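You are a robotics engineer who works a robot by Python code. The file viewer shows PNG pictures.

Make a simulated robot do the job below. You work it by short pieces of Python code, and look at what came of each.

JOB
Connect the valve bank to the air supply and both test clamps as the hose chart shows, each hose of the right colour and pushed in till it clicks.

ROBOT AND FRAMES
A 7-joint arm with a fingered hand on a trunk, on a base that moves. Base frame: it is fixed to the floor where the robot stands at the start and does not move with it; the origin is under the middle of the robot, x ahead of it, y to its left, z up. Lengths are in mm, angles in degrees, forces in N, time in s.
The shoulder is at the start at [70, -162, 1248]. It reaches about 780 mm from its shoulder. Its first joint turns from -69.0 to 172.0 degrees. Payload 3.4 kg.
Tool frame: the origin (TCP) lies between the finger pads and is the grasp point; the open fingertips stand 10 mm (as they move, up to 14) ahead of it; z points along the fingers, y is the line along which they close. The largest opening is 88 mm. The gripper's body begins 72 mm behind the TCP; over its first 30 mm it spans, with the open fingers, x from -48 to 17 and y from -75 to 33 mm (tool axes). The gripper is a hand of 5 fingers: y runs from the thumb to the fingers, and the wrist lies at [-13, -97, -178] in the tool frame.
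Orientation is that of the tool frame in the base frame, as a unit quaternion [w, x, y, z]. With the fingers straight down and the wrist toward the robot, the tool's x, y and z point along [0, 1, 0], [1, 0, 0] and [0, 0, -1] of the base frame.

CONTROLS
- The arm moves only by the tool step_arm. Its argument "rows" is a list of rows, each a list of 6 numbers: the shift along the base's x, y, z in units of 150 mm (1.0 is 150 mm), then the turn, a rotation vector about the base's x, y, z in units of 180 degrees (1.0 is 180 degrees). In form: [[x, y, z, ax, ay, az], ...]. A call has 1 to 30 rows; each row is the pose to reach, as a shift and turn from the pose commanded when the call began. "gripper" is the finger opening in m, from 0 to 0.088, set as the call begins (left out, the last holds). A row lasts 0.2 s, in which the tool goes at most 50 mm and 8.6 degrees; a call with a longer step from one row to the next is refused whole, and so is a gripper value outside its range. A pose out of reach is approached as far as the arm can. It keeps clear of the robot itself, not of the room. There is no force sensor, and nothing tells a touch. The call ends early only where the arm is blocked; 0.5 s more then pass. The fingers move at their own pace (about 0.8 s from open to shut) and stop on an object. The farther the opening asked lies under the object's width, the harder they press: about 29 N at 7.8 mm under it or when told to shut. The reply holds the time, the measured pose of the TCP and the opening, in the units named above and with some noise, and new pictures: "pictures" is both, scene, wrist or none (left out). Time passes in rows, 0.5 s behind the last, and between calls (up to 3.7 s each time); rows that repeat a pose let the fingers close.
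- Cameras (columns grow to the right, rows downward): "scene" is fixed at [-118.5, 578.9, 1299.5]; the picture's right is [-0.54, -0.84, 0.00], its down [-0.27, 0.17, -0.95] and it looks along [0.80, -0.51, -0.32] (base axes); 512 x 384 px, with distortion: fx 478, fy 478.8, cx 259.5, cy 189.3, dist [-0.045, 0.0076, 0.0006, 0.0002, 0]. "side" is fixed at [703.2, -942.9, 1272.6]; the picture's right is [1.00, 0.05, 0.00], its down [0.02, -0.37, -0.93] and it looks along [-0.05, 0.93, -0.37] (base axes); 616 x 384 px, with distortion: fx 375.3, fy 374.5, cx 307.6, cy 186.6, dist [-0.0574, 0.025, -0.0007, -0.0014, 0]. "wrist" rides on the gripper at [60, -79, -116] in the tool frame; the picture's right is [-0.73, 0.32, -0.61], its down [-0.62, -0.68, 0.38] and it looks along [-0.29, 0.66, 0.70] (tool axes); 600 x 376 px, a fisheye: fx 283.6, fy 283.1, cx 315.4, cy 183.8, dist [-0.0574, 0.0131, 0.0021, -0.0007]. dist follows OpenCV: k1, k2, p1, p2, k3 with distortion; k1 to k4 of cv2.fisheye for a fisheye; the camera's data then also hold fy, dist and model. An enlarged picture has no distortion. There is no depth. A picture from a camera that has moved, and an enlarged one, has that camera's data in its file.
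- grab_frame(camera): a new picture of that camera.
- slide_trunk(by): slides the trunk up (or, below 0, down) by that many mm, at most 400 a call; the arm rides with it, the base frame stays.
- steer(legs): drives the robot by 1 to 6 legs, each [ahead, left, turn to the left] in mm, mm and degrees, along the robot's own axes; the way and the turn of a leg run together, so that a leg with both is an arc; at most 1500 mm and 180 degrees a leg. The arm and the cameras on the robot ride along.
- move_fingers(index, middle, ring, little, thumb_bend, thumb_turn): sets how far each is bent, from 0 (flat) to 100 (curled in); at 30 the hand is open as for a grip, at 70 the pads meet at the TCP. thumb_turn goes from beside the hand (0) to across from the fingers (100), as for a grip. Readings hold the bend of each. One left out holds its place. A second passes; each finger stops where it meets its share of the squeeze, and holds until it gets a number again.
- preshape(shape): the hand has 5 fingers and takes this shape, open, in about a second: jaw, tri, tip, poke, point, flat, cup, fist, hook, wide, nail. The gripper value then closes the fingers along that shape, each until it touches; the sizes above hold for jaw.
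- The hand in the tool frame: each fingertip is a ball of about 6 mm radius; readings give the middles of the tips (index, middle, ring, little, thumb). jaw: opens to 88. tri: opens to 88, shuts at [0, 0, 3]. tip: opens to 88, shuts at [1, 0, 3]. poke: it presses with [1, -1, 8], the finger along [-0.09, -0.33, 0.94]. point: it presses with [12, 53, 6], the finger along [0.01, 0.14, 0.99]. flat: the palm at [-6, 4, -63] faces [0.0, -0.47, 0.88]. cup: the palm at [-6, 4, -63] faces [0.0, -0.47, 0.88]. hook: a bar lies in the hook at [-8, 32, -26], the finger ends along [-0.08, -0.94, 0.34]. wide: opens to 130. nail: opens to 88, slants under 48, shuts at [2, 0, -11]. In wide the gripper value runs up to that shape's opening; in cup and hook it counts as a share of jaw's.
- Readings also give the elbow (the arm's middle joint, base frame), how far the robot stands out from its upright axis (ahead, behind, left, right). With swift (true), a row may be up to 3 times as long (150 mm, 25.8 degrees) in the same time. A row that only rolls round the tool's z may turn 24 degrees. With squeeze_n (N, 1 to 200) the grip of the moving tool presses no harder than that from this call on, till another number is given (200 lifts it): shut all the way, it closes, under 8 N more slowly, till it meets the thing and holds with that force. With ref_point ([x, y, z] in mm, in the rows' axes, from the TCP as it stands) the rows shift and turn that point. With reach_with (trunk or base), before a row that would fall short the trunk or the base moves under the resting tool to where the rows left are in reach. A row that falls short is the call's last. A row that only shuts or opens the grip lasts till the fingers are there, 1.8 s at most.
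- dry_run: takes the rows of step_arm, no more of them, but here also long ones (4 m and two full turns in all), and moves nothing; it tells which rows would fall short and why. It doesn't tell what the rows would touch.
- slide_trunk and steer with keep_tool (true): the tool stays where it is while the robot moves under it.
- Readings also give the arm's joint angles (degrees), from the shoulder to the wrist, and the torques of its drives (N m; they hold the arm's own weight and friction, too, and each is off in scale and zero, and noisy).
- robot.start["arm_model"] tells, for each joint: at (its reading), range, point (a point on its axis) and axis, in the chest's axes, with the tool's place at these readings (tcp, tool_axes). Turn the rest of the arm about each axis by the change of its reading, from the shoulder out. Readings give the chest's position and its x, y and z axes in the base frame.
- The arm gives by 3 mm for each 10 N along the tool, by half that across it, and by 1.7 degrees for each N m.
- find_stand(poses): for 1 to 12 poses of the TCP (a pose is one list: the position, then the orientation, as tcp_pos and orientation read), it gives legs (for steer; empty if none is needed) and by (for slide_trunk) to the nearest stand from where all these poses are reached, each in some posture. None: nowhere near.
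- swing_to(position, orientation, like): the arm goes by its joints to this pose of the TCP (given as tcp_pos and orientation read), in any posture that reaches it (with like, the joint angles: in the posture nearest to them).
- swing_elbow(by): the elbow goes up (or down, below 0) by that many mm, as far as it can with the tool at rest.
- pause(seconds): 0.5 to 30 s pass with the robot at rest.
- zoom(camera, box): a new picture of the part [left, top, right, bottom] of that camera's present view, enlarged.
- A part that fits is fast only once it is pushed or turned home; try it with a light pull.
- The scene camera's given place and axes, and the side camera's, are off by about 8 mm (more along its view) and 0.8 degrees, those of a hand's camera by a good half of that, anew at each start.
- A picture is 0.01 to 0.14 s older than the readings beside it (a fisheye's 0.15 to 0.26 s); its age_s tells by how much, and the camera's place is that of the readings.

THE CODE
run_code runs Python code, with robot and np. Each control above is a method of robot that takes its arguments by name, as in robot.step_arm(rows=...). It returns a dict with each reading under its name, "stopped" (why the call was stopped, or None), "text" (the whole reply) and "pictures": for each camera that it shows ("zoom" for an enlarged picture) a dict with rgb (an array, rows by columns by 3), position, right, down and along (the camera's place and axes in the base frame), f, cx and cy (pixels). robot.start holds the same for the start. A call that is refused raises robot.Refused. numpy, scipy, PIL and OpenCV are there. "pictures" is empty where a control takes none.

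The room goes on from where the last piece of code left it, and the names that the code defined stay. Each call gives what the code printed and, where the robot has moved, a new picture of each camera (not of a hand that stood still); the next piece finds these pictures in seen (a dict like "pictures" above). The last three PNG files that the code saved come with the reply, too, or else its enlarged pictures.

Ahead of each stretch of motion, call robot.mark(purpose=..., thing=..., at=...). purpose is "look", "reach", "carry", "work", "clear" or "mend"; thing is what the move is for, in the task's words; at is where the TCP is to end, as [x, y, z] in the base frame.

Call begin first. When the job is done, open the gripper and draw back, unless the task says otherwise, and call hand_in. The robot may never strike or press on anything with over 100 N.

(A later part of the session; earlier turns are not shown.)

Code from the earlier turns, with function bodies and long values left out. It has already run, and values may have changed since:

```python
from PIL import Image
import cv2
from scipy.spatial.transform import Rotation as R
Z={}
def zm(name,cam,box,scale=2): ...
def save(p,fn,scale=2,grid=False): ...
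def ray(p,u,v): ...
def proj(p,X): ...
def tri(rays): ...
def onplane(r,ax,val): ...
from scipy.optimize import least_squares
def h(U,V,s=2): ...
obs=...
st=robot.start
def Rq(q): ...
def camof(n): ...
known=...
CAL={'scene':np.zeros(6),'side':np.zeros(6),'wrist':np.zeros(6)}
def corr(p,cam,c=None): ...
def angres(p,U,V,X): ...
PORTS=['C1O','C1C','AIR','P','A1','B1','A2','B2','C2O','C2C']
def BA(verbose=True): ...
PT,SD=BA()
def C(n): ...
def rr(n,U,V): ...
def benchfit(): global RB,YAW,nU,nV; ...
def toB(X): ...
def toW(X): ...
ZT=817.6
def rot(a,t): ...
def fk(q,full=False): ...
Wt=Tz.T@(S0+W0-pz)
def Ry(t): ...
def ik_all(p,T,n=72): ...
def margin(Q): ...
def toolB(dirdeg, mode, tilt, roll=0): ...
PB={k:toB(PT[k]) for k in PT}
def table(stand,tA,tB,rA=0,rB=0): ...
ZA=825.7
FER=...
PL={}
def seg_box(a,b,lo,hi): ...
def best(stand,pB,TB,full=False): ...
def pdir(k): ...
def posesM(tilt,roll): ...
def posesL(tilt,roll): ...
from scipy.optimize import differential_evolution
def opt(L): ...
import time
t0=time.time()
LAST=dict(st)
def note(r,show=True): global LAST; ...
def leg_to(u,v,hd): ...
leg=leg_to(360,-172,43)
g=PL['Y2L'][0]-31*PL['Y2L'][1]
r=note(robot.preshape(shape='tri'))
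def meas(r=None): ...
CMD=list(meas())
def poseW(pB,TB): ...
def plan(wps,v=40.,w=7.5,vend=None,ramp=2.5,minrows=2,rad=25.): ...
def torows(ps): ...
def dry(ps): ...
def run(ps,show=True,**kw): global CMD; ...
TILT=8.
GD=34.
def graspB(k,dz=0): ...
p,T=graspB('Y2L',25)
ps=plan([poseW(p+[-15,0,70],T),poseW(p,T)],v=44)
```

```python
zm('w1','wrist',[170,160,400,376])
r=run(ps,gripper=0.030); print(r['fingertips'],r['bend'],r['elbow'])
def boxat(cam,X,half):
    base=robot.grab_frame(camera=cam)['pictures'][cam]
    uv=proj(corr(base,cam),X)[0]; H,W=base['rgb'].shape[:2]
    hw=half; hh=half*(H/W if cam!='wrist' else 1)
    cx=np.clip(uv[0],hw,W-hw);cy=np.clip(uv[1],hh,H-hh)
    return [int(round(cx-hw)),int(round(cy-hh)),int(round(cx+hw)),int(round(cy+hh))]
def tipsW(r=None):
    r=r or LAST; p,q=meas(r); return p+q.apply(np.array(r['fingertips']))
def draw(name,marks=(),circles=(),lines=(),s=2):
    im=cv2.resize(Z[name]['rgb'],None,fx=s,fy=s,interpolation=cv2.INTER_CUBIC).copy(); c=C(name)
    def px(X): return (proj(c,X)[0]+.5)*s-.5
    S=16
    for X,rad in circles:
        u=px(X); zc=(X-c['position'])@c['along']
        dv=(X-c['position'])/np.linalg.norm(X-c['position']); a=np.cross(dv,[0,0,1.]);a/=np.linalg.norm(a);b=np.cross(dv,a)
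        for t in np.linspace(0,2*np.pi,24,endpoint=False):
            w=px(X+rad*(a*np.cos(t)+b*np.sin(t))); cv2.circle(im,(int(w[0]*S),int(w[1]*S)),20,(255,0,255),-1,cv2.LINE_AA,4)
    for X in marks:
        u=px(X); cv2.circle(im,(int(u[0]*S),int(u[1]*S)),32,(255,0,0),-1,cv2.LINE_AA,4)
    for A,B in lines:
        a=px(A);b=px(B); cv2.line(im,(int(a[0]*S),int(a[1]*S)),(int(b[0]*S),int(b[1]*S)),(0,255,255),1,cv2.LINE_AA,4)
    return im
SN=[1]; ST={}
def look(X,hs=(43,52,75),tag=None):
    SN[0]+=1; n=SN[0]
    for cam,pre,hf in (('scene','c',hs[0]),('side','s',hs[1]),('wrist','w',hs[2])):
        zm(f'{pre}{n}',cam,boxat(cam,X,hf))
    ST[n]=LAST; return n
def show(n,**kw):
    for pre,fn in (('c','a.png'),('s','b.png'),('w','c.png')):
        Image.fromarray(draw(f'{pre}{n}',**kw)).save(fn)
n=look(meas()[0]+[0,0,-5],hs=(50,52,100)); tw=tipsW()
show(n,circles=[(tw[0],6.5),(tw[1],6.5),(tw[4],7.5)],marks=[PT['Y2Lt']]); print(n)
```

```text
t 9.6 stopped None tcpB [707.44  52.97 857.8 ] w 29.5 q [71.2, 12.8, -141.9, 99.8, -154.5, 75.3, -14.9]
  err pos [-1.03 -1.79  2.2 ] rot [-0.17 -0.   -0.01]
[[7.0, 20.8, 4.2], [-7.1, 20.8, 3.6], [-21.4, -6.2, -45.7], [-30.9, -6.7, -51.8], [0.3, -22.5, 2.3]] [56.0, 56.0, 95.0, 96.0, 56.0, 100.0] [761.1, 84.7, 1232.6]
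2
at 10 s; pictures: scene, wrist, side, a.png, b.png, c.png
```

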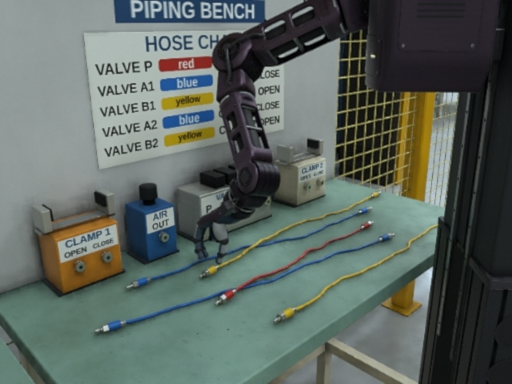

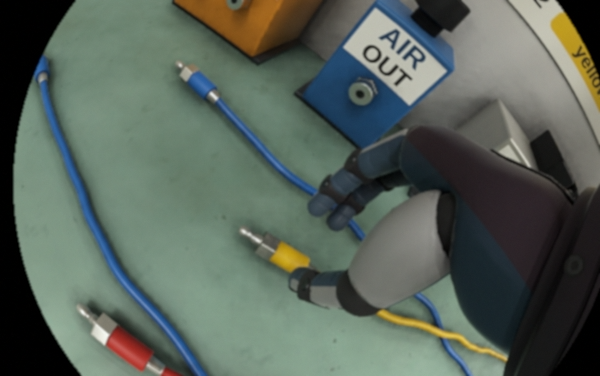

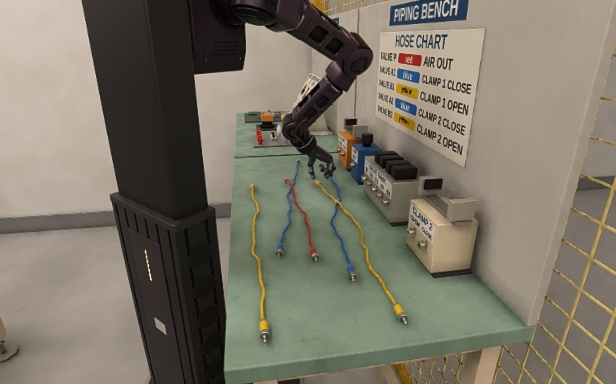

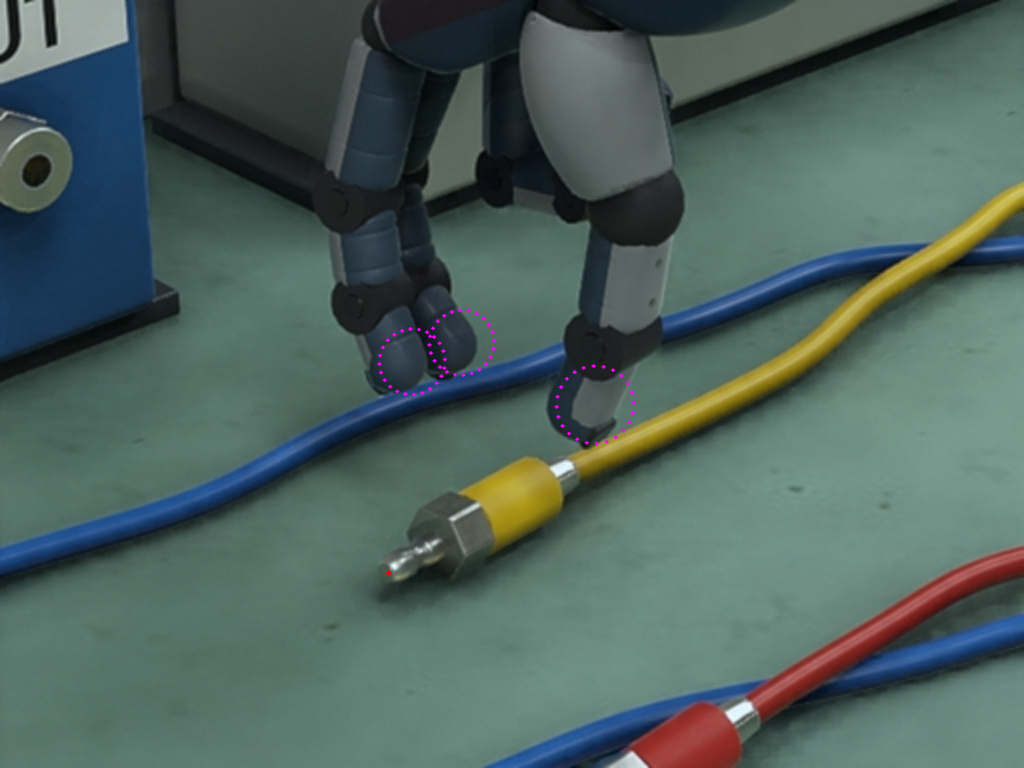

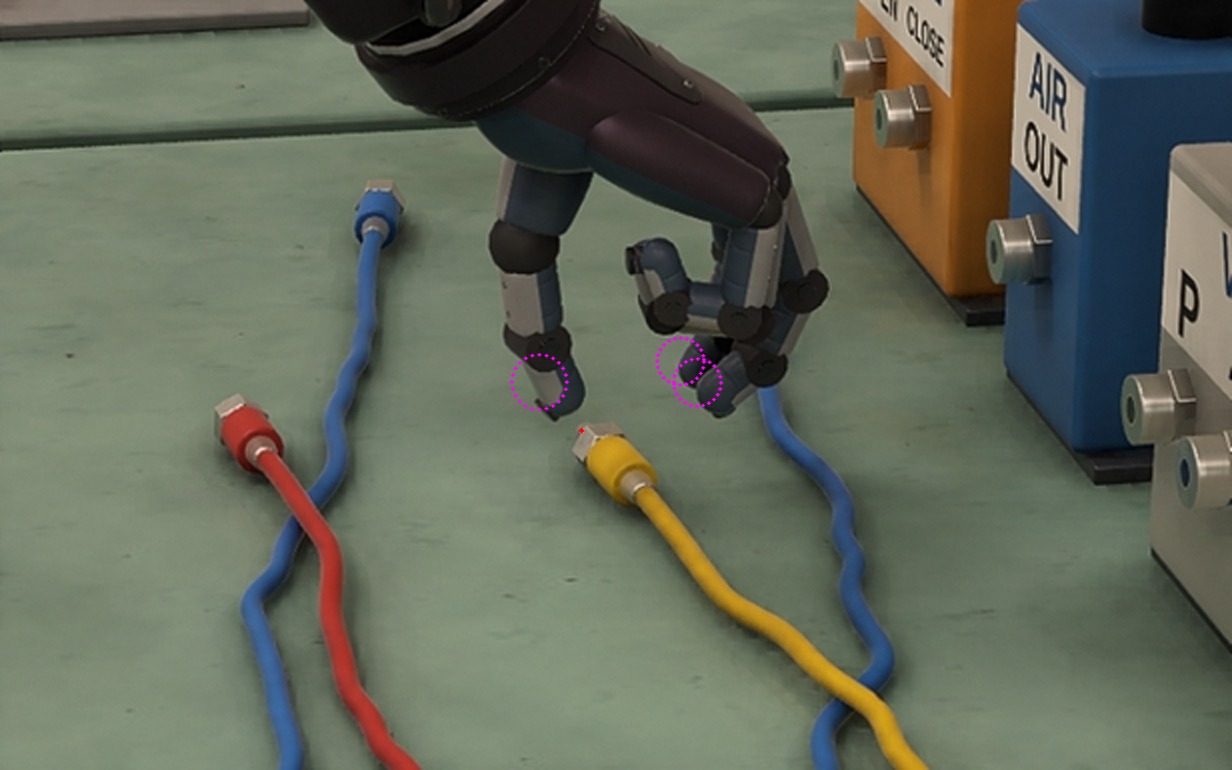

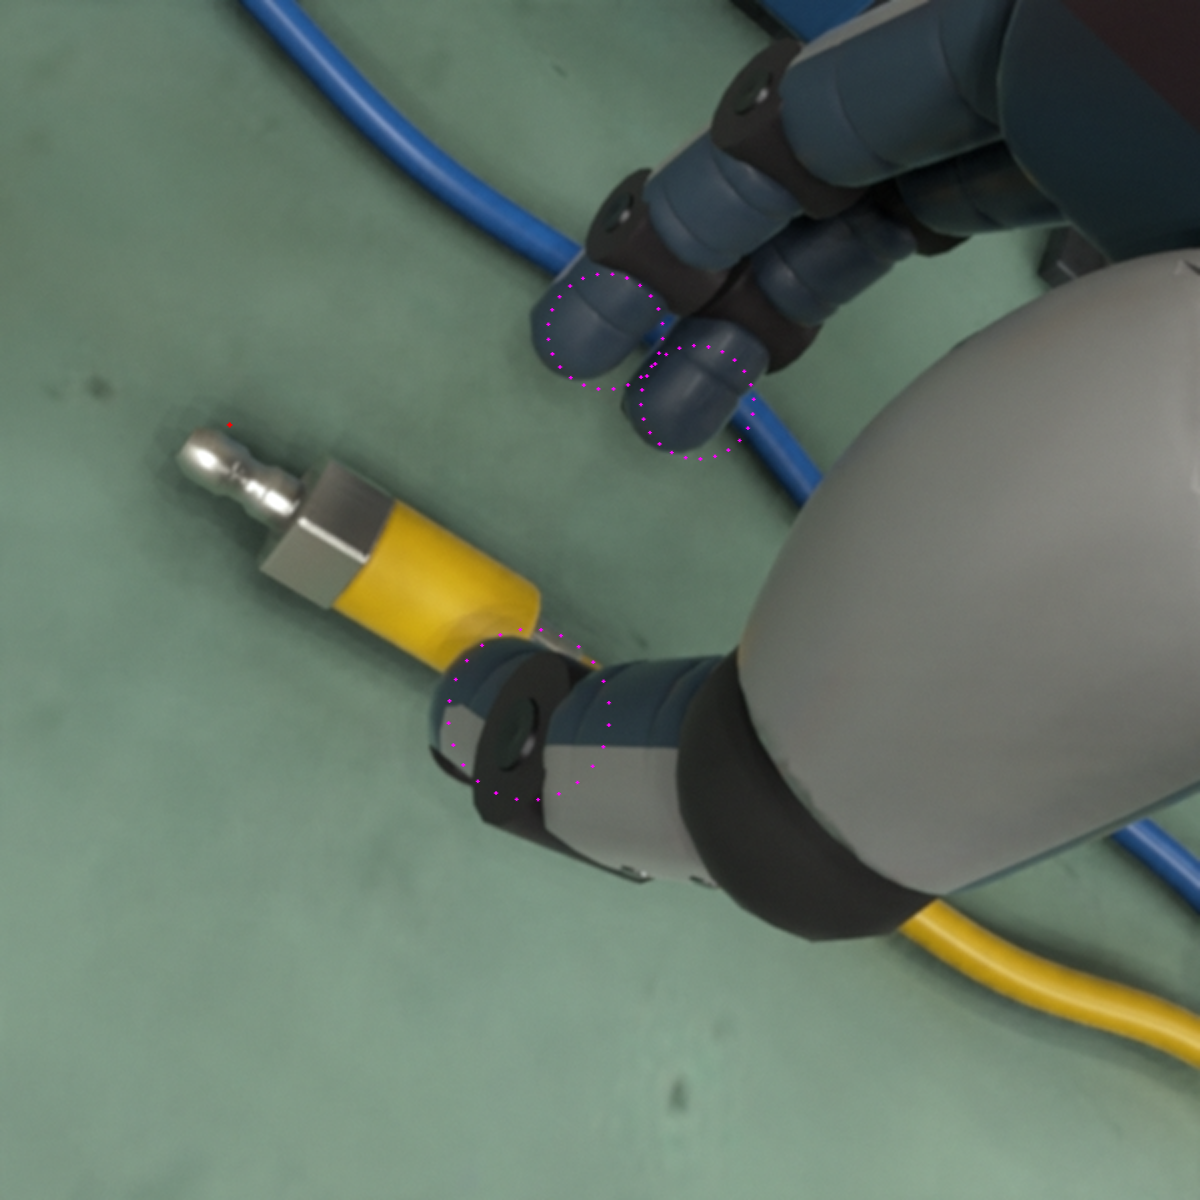

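```python
save(zm('w2b','wrist',[300,0,470,150]),'a.png')
save(zm('w2c','wrist',[150,0,290,130]),'b.png')
save(Z['w1'],'c.png')
for nm in ('w2b','w2c','w1'):
    c=C(nm); print(nm,{k:np.round(proj(c,PT[k])[0]*2+.5).tolist() for k in PT if (np.abs(proj(c,PT[k])[0]-300)<300).all()})
```

```text
w2b {'AIR': [345.0, 865.0], 'aTL': [474.0, 283.0], 'aTR': [874.0, 678.0], 'aBR': [612.0, 914.0], 'aBL': [265.0, 590.0]}
w2c {'C1C': [814.0, 228.0], 'c1BR': [1114.0, 272.0], 'BbLt': [477.0, 700.0]}
w1 {'C1O': [728.0, 152.0], 'C1C': [752.0, 225.0], 'AIR': [811.0, 405.0], 'P': [875.0, 599.0], 'A1': [898.0, 670.0], 'B1': [922.0, 743.0], 'A2': [947.0, 818.0], 'B2': [973.0, 896.0], 'C2O': [1072.0, 1197.0], 'c1TL': [775.0, 80.0], 'c1BR': [792.0, 255.0], 'c1BL': [741.0, 104.0], 'aTL': [863.0, 333.0], 'aTR': [897.0, 433.0], 'aBR': [856.0, 445.0], 'aBL': [823.0, 349.0], 'vTL': [938.0, 551.0], 'vTR': [1070.0, 934.0], 'vBR': [1017.0, 924.0], 'vBL': [893.0, 558.0], 'c2TL': [1145.0, 1149.0], 'c2BL': [1085.0, 1129.0], 'sp1': [350.0, 433.0], 'sp2': [379.0, 348.0], 'BaLt': [507.0, 131.0], 'BbLt': [662.0, 262.0], 'Y2Lt': [633.0, 464.0], 'RLt': [479.0, 448.0], 'Y1Lt': [290.0, 573.0]}
at 10 s; pictures: a.png, b.png, c.png
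```

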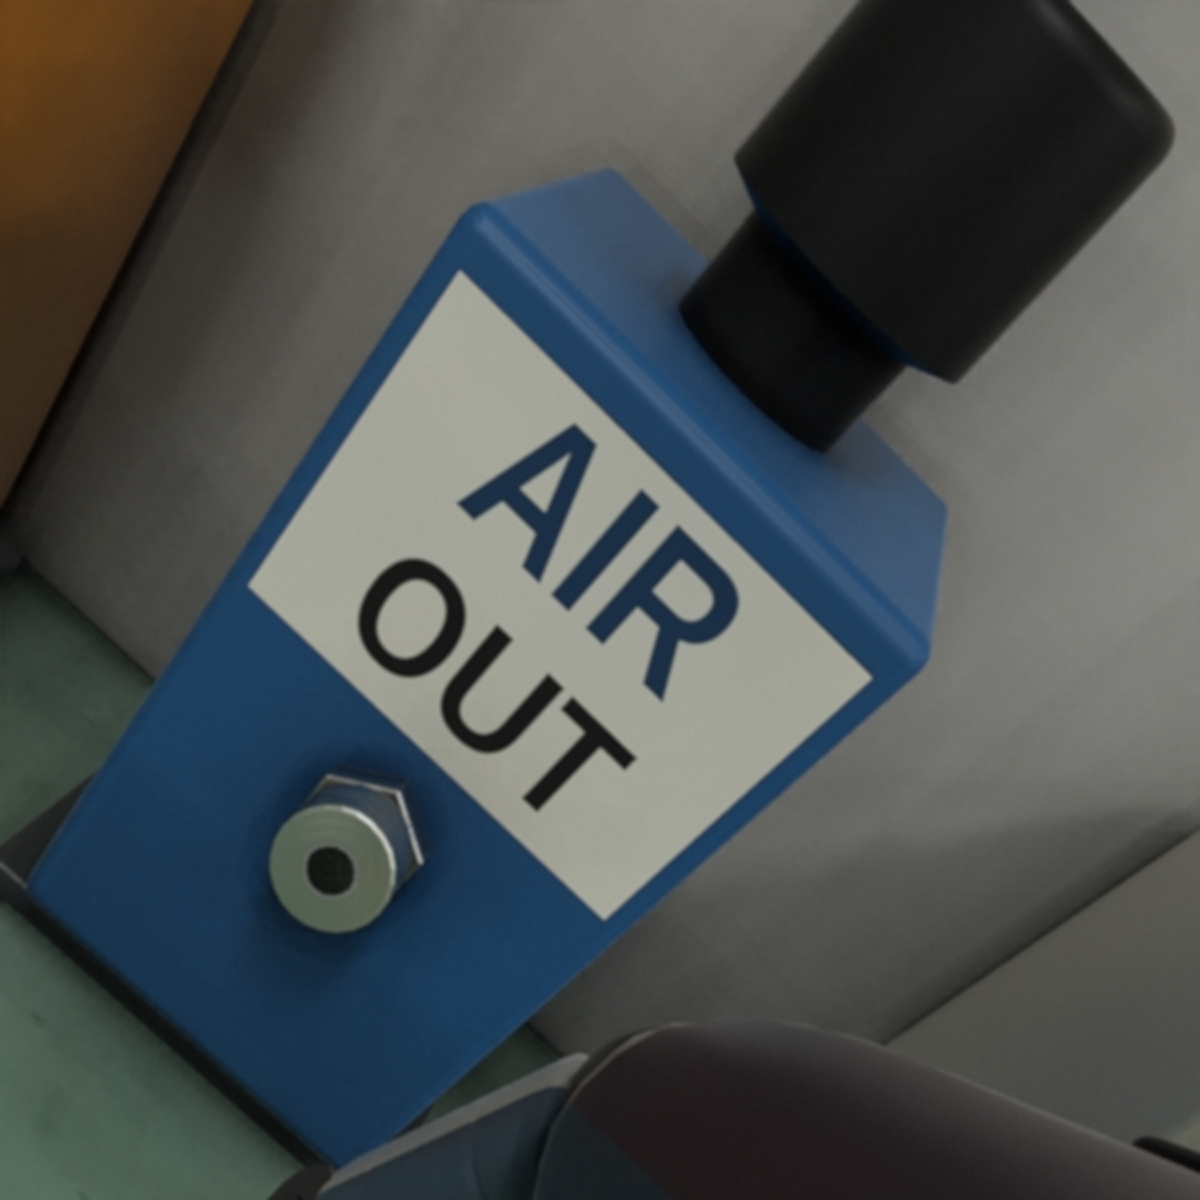

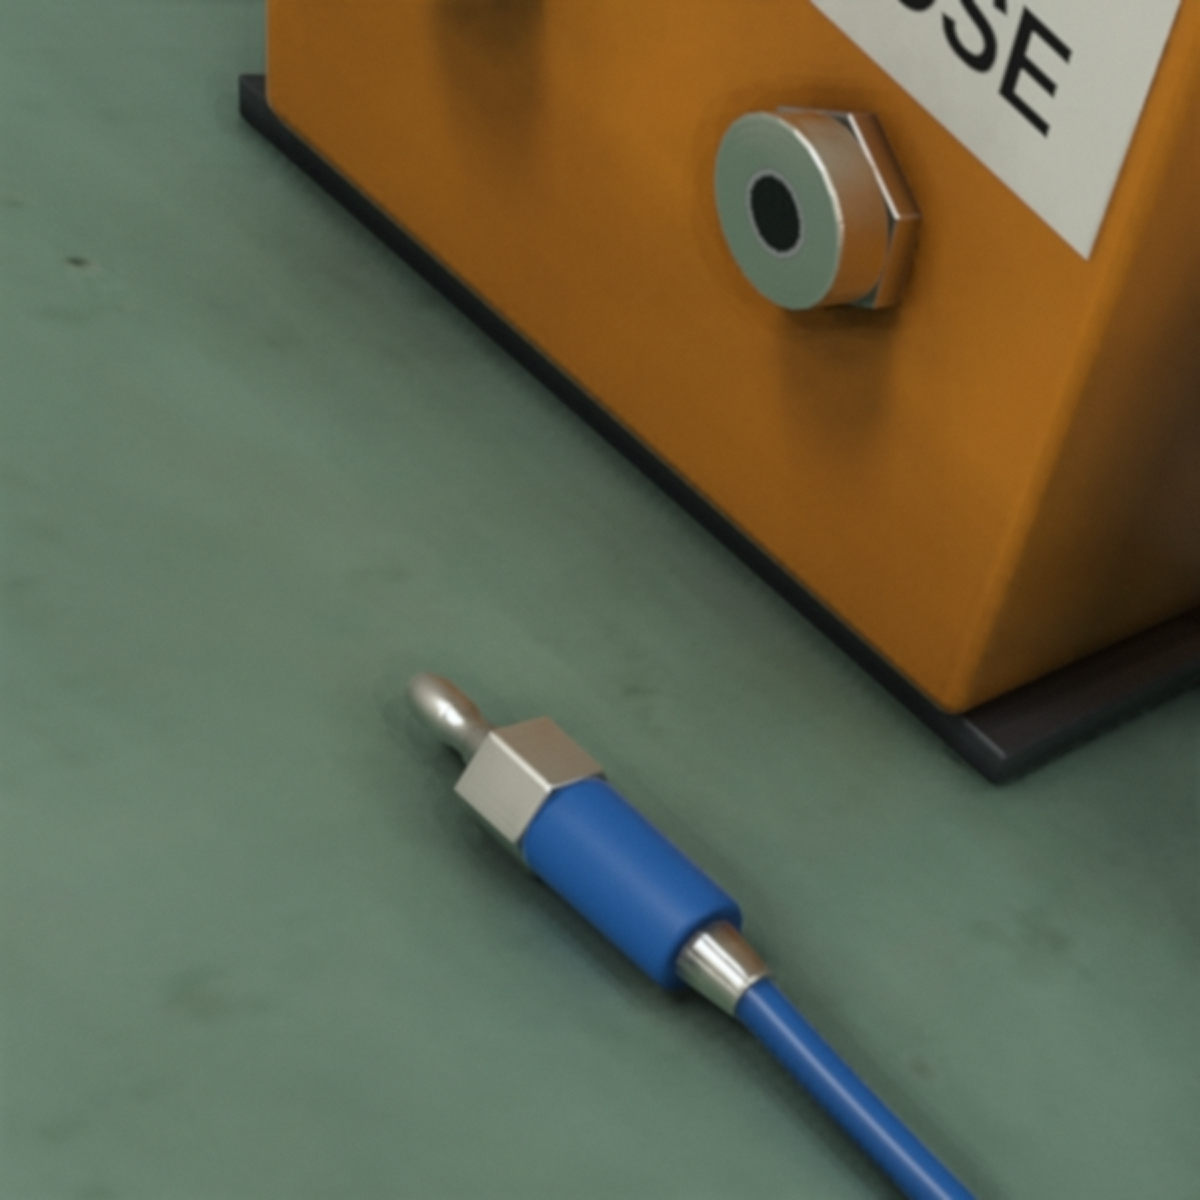

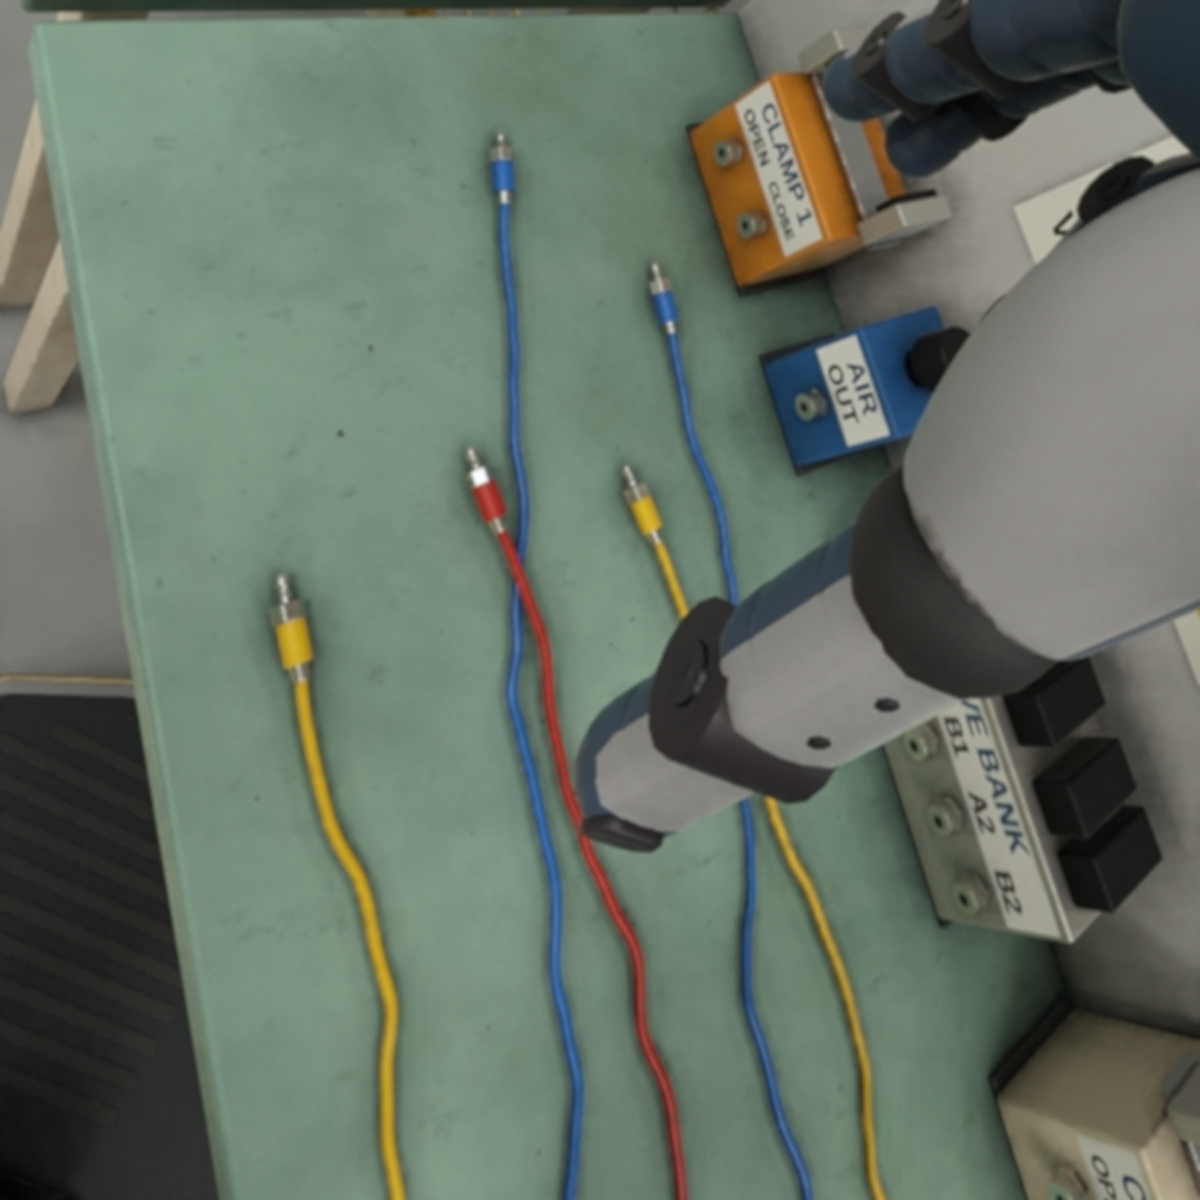

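```python
def add(n,**kw):
    for k,(u,v) in kw.items(): obs.setdefault(k,[]).append((n,u,v))
add('w2b',AIR=(330,871),aTL=(460,270),aTR=(873,678),aBR=(605,920),aBL=(248,585))
add('w2c',C1C=(776,213),c1BR=(1088,259),BbLt=(423,686))
add('w2',Y2Lt=(187,447))
add('w1',C1O=(722,153),C1C=(745,226),AIR=(804,406),B1=(915,745),A2=(940,819),B2=(966,898),aTL=(856,334),aTR=(890,436),aBR=(849,447),aBL=(816,350),c1TL=(768,81),c1BR=(787,256),sp1=(340,434),sp2=(371,349),BaLt=(500,132),BbLt=(655,263),Y2Lt=(626,466),RLt=(471,449),Y1Lt=(282,575))
obs['c1BL']=[o for o in obs['c1BL'] if o[0]!='w0']; obs['vBR']=[o for o in obs['vBR'] if o[0]!='w0']; obs['aBR']=[o for o in obs['aBR'] if o[0]!='w0']
tw=tipsW()
known+=[('c2',397,364,tw[0],.8),('c2',450,345,tw[1],.8),('c2',580,408,tw[4],.8),('s2',561,391,tw[4],.8),('s2',718,394,tw[1],.8),('w2',581,329,tw[0],.7),('w2',673,401,tw[1],.7),('w2',505,712,tw[4],.7)]
import re
SNAP={0:(np.array(st['tcp_pos']),[4,4,1.5,.15,.15,.4]),1:(np.array([392.7,189.7,1346.1]),[1,1,1,.12,.12,.12]),2:(meas()[0],[.5,.5,.5,.1,.1,.1])}
NU={}
def snapof(n):
    m=re.match(r'^[csw](?:_hand)?(\d+)',n); return int(m.group(1)) if m else None
def nuis(sid,d):
    c=SNAP[sid][0]; Rm=R.from_rotvec(np.radians(d[3:])).as_matrix()
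    return Rm,c+d[:3]-Rm@c
def BA(verbose=True):
    names=list(obs); sids=list(SNAP)
    X0=[PT[k] if k in PT else tri([rr(*o) for o in obs[k]])[0] for k in names]
    x0=np.concatenate([CAL['scene'],CAL['side'],CAL['wrist']]+[NU.get(s,np.zeros(6)) for s in sids]+[np.ravel(X0)])
    o0=18+6*len(sids)
    def res(x,rep=False):
        Cc={'scene':x[:6],'side':x[6:12],'wrist':x[12:18]}
        D={s:x[18+6*i:24+6*i] for i,s in enumerate(sids)}; TR={s:nuis(s,D[s]) for s in sids}
        P=dict(zip(names,x[o0:].reshape(-1,3)))
        cams={}
        def cam(n):
            if n not in cams:
                c=corr(Z[n],camof(n),Cc[camof(n)])
                if n[0]=='w':
                    Rm,t=TR[snapof(n)]; c['position']=Rm@c['position']+t
                    for a in ('right','down','along'): c[a]=Rm@c[a]
                cams[n]=c
            return cams[n]
        r=[]
        for k in names:
            for n,u,v in obs[k]:
                e,zc=angres(cam(n),u,v,P[k]); s=0.7 if n[0]!='w' else max(0.8,Z[n]['f']*0.0008)
                if k.endswith('t'): s*=2
                r+=list(e/s)
                if rep and np.abs(e/s).max()>2: print('  big',k,n,e)
        for n,u,v,X,s in known:
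            Rm,t=TR[snapof(n)]
            e,zc=angres(cam(n),u,v,Rm@X+t); r+=list(e*zc/Z[n]['f']/s)
            if rep: print('  known',n,e*zc/Z[n]['f'])
        for c,sp,sa in (('scene',6,.6),('side',6,.6),('wrist',3,.35)):
            r+=list(Cc[c][:3]/np.array([sp,sp,sp*1.6]))+list(Cc[c][3:]/sa)
        for s in sids: r+=list(D[s]/np.array(SNAP[s][1]))
        for grp,s in ((PORTS,.15),([k for k in names if k[-2:] in('TL','TR')],.3),([k for k in names if k[-2:] in('BL','BR')],.3),([k for k in names if k[:2]=='sp'],.3)):
            z=np.array([P[k][2] for k in grp]); r+=list((z-z.mean())/s)
        for a,b in (('c1TL','c1BL'),('aTL','aBL'),('aTR','aBR'),('vTL','vBL'),('vTR','vBR'),('c2TL','c2BL'),('c2TR','c2BR')):
            r+=list((P[a]-P[b])[:2]/.3)
        return np.array(r)
    s=least_squares(res,x0,loss='soft_l1',max_nfev=25)
    if verbose: res(s.x,True); print('cost',s.cost)
    CAL['scene'],CAL['side'],CAL['wrist']=s.x[:6],s.x[6:12],s.x[12:18]
    for i,sid in enumerate(sids): NU[sid]=s.x[18+6*i:24+6*i]
    cov=np.linalg.inv(s.jac.T@s.jac)
    return dict(zip(names,s.x[o0:].reshape(-1,3))),dict(zip(names,np.sqrt(np.diag(cov))[o0:].reshape(-1,3)))
def refresh():
    global PB,ZT
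    benchfit(); PB={k:toB(PT[k]) for k in PT}; ZT=np.mean([PT[k][2] for k in PT if k[:2]=='sp'])
    print('YAW',YAW,'ZT',ZT); print(CAL); print(NU)
PT,SD=BA(); refresh()
for k in PT:
    if k in PORTS or k.endswith('t'): print(k,PB[k],SD[k])
for k,o in FER.items():
    X,e=tri([rr(*a) for a in o]); X=toB(X); t=PB[k+'t']; d=t-X
    PL[k]=(t,d/np.linalg.norm(d)); print(k,X,np.round(e,1),'len',np.linalg.norm(d).round(1),'dir',np.degrees(np.arctan2(d[1],d[0])).round(1),'pitch',np.degrees(np.arcsin(d[2]/np.linalg.norm(d))).round(1))
```

```text
big aTR w0 [-0.26 -1.68]
  known c_hand0 [-0.6   0.46]
  known c_hand0 [0.18 0.7 ]
  known c_hand0 [-0.04 -0.63]
  known c_hand0 [-0.42 -0.94]
  known s_hand0 [ 0.21 -0.13]
  known s_hand0 [-0.04  0.51]
  known s_hand0 [0.2  0.66]
  known w0 [-1.92  0.09]
  known w0 [-2.32  0.12]
  known w0 [-1.6   0.22]
  known c2 [-0.13  0.15]
  known c2 [-0.76  0.11]
  known c2 [-0.1  -0.03]
  known s2 [-0.46  0.11]
  known s2 [ 0.06 -0.61]
  known w2 [0.78 0.3 ]
  known w2 [0.79 0.17]
  known w2 [0.1  0.05]
cost 26.84326886256929
YAW 12.60960351388401 ZT 820.8393663800738
{'scene': array([ 2.21,  6.11,  6.66,  0.03, -0.89,  0.32]), 'side': array([-0.3 , -2.61, 11.64,  0.14, -0.07,  0.1 ]), 'wrist': array([-2.59, -2.53,  7.13, -0.34, -0.44,  0.21])}
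{0: array([-2.14, -0.5 ,  0.07,  0.05,  0.07, -0.14]), 1: array([ 0.09, -0.09,  0.24,  0.03, -0.02, -0.12]), 2: array([ 0.02,  0.02, -0.04, -0.02, -0.  ,  0.05])}
C1O [816.59 273.37 876.2 ] [1.14 0.9  0.72]
C1C [816.54 217.34 876.23] [0.99 0.84 0.72]
AIR [816.21  85.71 876.25] [0.85 0.75 0.72]
P [816.31 -44.02 876.27] [0.89 0.85 0.72]
A1 [816.11 -89.04 876.25] [0.94 0.89 0.72]
B1 [ 816.3  -133.97  876.25] [1.   0.94 0.72]
A2 [ 816.53 -178.91  876.23] [1.08 1.02 0.72]
B2 [ 816.48 -223.94  876.26] [1.17 1.08 0.72]
C2O [ 816.5  -385.86  876.28] [1.56 1.41 0.72]
C2C [ 816.48 -441.63  876.24] [1.7  1.52 0.72]
Y1Rt [ 489.27 -605.87  828.61] [2.36 2.08 1.11]
BaRt [ 533.35 -361.59  828.65] [1.62 1.57 0.93]
RRt [ 612.02 -392.12  828.93] [1.65 1.56 0.91]
BbRt [ 670.42 -474.69  828.94] [1.84 1.7  0.93]
Y2Rt [ 724.32 -606.17  829.44] [2.23 1.99 1.04]
BaLt [675.45 322.49 829.54] [2.18 1.02 1.56]
BbLt [765.53 213.41 829.28] [1.05 0.9  0.92]
Y2Lt [698.39  88.01 829.4 ] [0.95 0.68 1.14]
RLt [603.59 126.13 826.56] [1.94 1.11 1.62]
Y1Lt [489.88  93.09 829.07] [1.57 1.24 1.57]
BaL [664.73 271.6  829.98] [0.9 0.9] len 52.0 dir 78.1 pitch -0.5
BbL [761.25 161.35 830.24] [1. 1.] len 52.2 dir 85.3 pitch -1.1
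Y2L [705.27  36.   829.79] [0.4 0.4] len 52.5 dir 97.5 pitch -0.4
RL [606.86  74.64 831.87] [0.5 0.5] len 51.9 dir 93.6 pitch -5.9
Y1L [488.85  41.   829.7 ] [0.9 0.9] len 52.1 dir 88.9 pitch -0.7
Y1R [ 488.99 -554.21  828.81] [0. 0.] len 51.7 dir -89.7 pitch -0.2
BaR [ 543.09 -311.51  829.28] [1. 1.] len 51.0 dir -101.0 pitch -0.7
RR [ 611.34 -340.4   829.55] [0.3 0.3] len 51.7 dir -89.2 pitch -0.7
BbR [ 676.1  -423.28  829.69] [0.6 0.6] len 51.7 dir -96.3 pitch -0.8
Y2R [ 723.81 -554.9   829.56] [0.3 0.3] len 51.3 dir -89.4 pitch -0.1
at 10 s; pictures: none, as the robot has not moved
```

```python
def sync():
    global CMD
    CMD=list(meas())
def graspB(k,dz=0):
    t,d=PL[k]; d=d*[1,1,0]; d=d/np.linalg.norm(d); p=t-GD*d; p[2]=ZT+11.0+dz
    T=toolB(pdir(k),'A',TILT)
    return p+0.4*T[:,1],T
sync()
p,T=graspB('Y2L')
ps=plan([poseW(p+[0,0,12],T),poseW(p,T)],v=12,ramp=1.5,rad=6)
r=run(ps); print(len(ps),r['fingertips'],r['joint torques'])
n=look(meas()[0]+[0,0,-3],hs=(43,52,60)); tw=tipsW()
show(n,circles=[(tw[0],5.7),(tw[1],5.7),(tw[4],6.6)],marks=[PT['Y2Lt']]); print(n,toB(tw))
```

```text
t 10.7 stopped None tcpB [705.96  56.96 831.3 ] w 29.6 q [65.5, 12.9, -138.7, 92.9, -157.2, 73.9, -18.3]
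  err pos [ 2.72  2.6  -0.54] rot [-0.1  -0.09 -0.15]
4 [[7.0, 20.8, 4.2], [-7.1, 20.8, 3.6], [-21.4, -6.2, -45.7], [-30.9, -6.7, -51.8], [0.3, -22.5, 2.3]] [10.35, -0.86, 3.1, 1.67, -0.22, -0.02, 0.05]
3 [[725.63  67.08 828.13]
 [727.44  53.15 826.79]
 [703.29  28.91 873.62]
 [704.11  18.68 878.36]
 [683.57  54.67 829.03]]
at 11 s; pictures: scene, wrist, side, a.png, b.png, c.png
```

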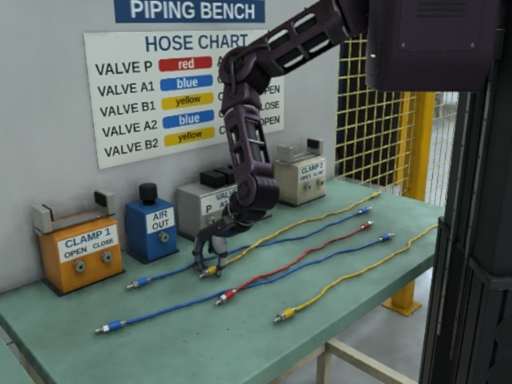

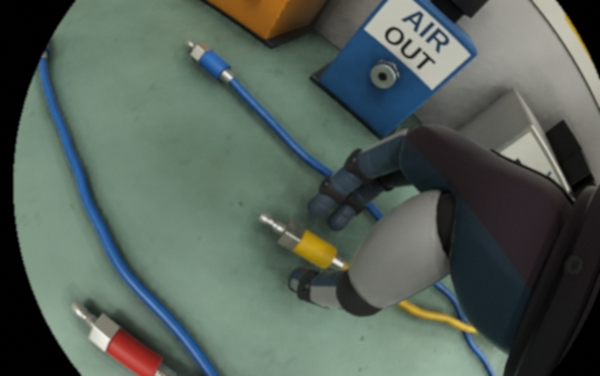

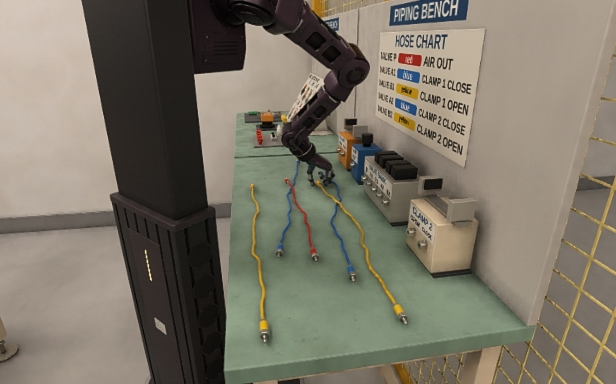

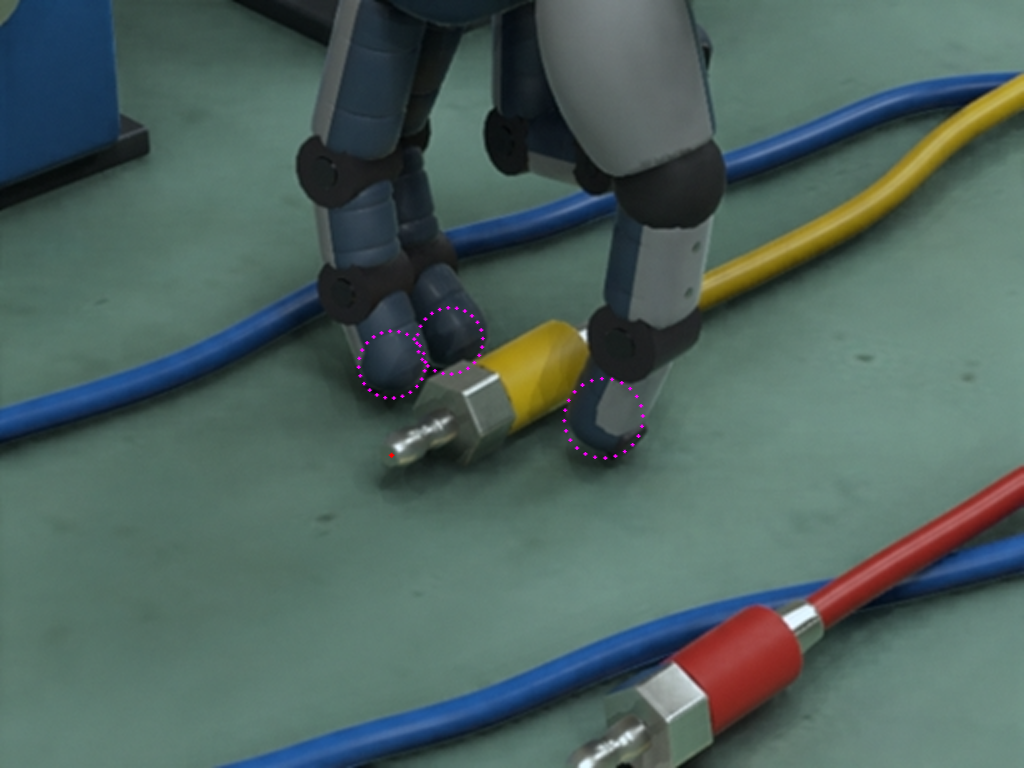

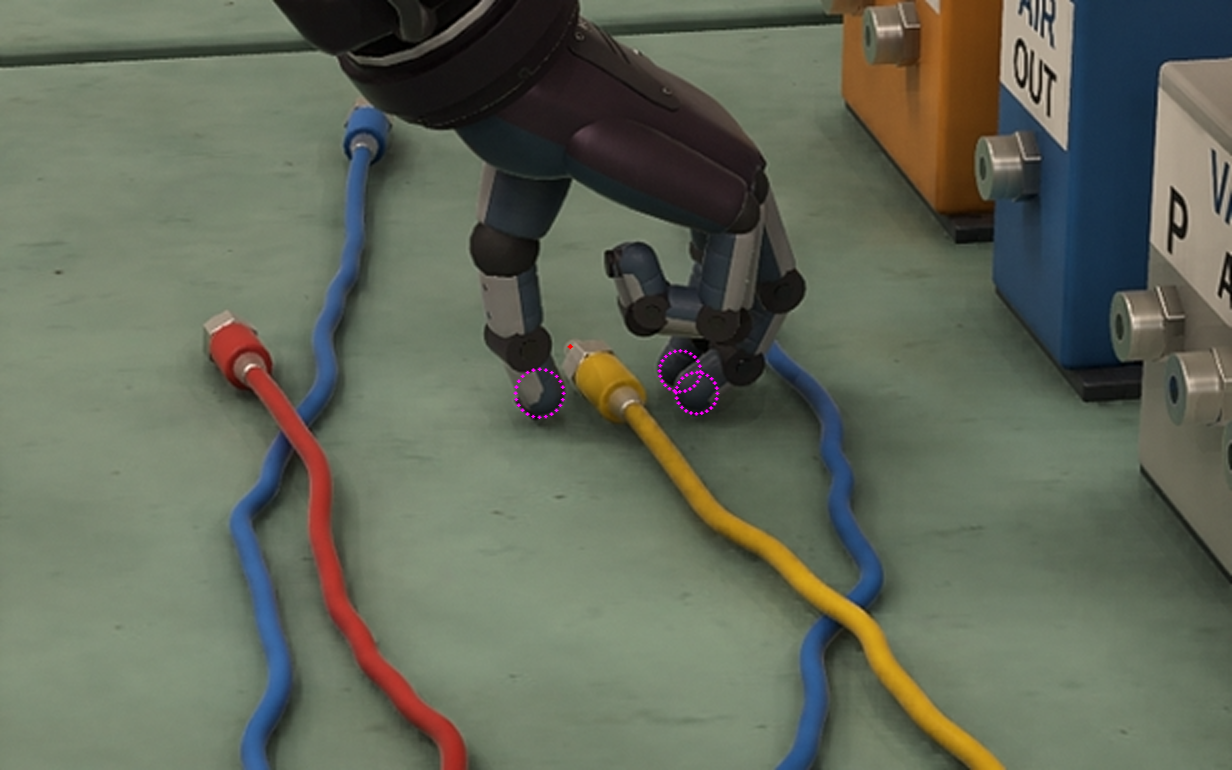

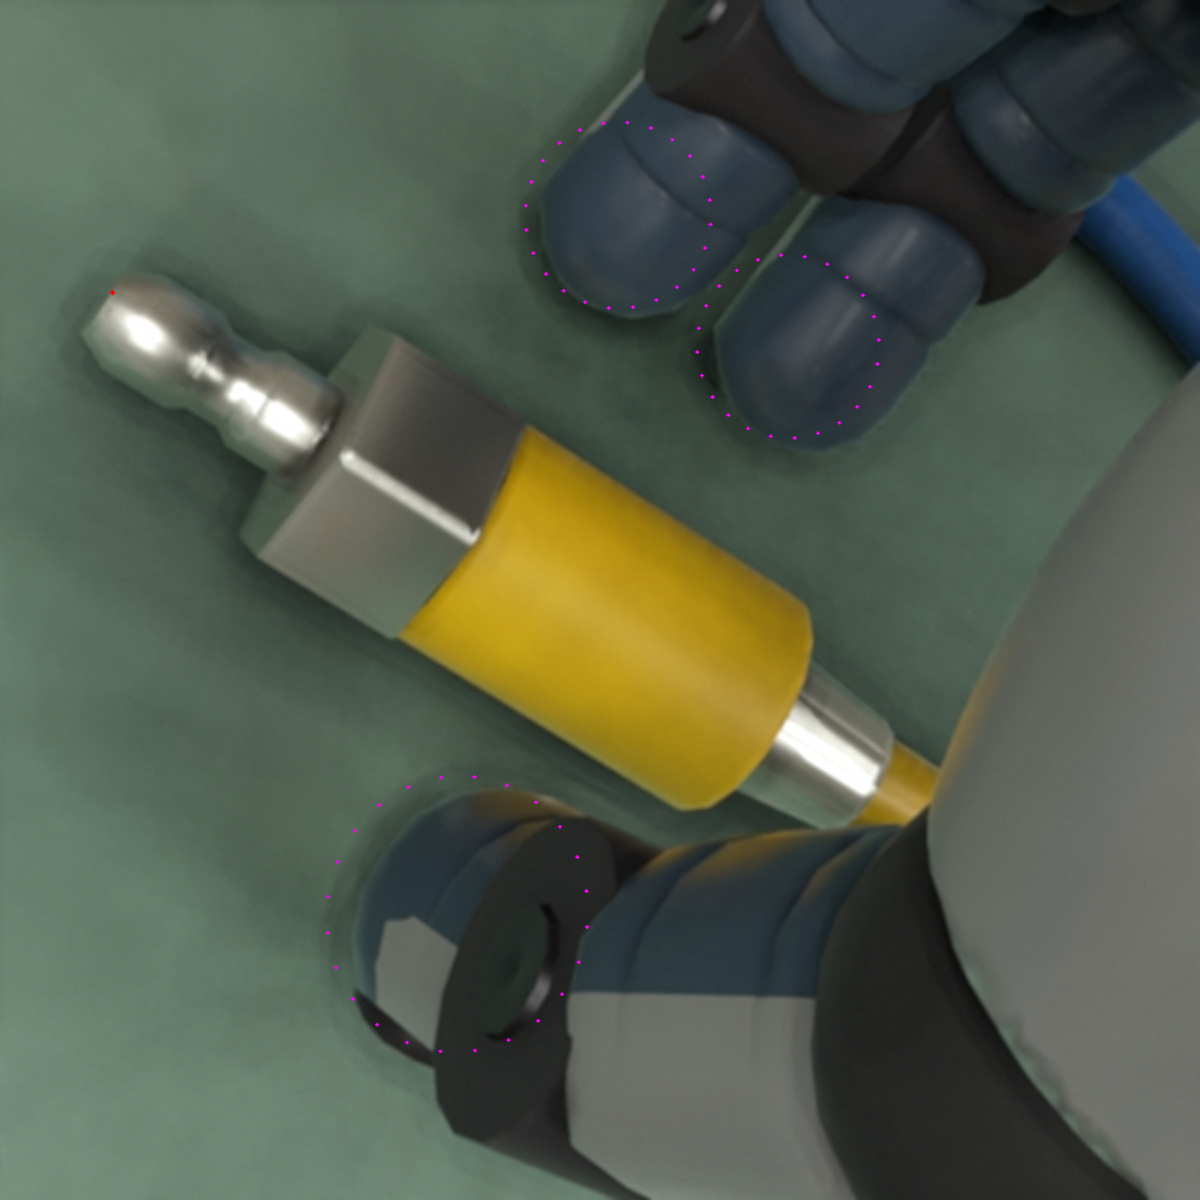

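```python
for k in ('w2','w2b','w2c','w3'): print(k,toB(Z[k]['position']))
print([toB(robot.grab_frame(camera='wrist')['pictures']['wrist']['position']) for i in range(3)])
def shiftB(d): return (CMD[0]+toW(np.array(d,float)),CMD[1])
r=run([shiftB([-2.2,-1.8,0])]*3,gripper=0.0); print(r['fingertips'],r['bend'],r['joint torques'])
n=look(meas()[0]+[0,0,-3],hs=(43,52,60)); tw=tipsW()
show(n,circles=[(tw[0],5.7),(tw[1],5.7),(tw[4],6.6)],marks=[PT['Y2Lt']]); print(n,toB(tw))
```

```text
w2 [623.87  85.77 980.5 ]
w2b [623.87  85.77 980.5 ]
w2c [623.87  85.77 980.5 ]
w3 [621.93  88.56 955.7 ]
[array([621.93,  88.56, 955.7 ]), array([621.93,  88.56, 955.7 ]), array([621.93,  88.56, 955.7 ])]
t 11.7 stopped None tcpB [703.4   53.74 829.8 ] w 11.8 q [65.3, 12.9, -138.9, 93.4, -157.5, 74.4, -17.9]
  err pos [ 2.36  1.18 -2.04] rot [-0.1  -0.09 -0.15]
[[8.2, 9.2, 4.0], [-7.0, 10.9, 2.9], [-21.4, -6.2, -45.7], [-30.9, -6.7, -51.8], [-0.7, -14.5, 1.7]] [66.0, 66.0, 95.0, 96.0, 63.0, 100.0] [10.13, -0.27, 3.18, 1.85, -0.03, -0.12, -0.01]
4 [[711.41  63.52 826.98]
 [715.05  48.66 825.98]
 [700.73  25.69 872.12]
 [701.55  15.46 876.86]
 [689.08  51.42 828.  ]]
at 12 s; pictures: scene, wrist, side, a.png, b.png, c.png
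```

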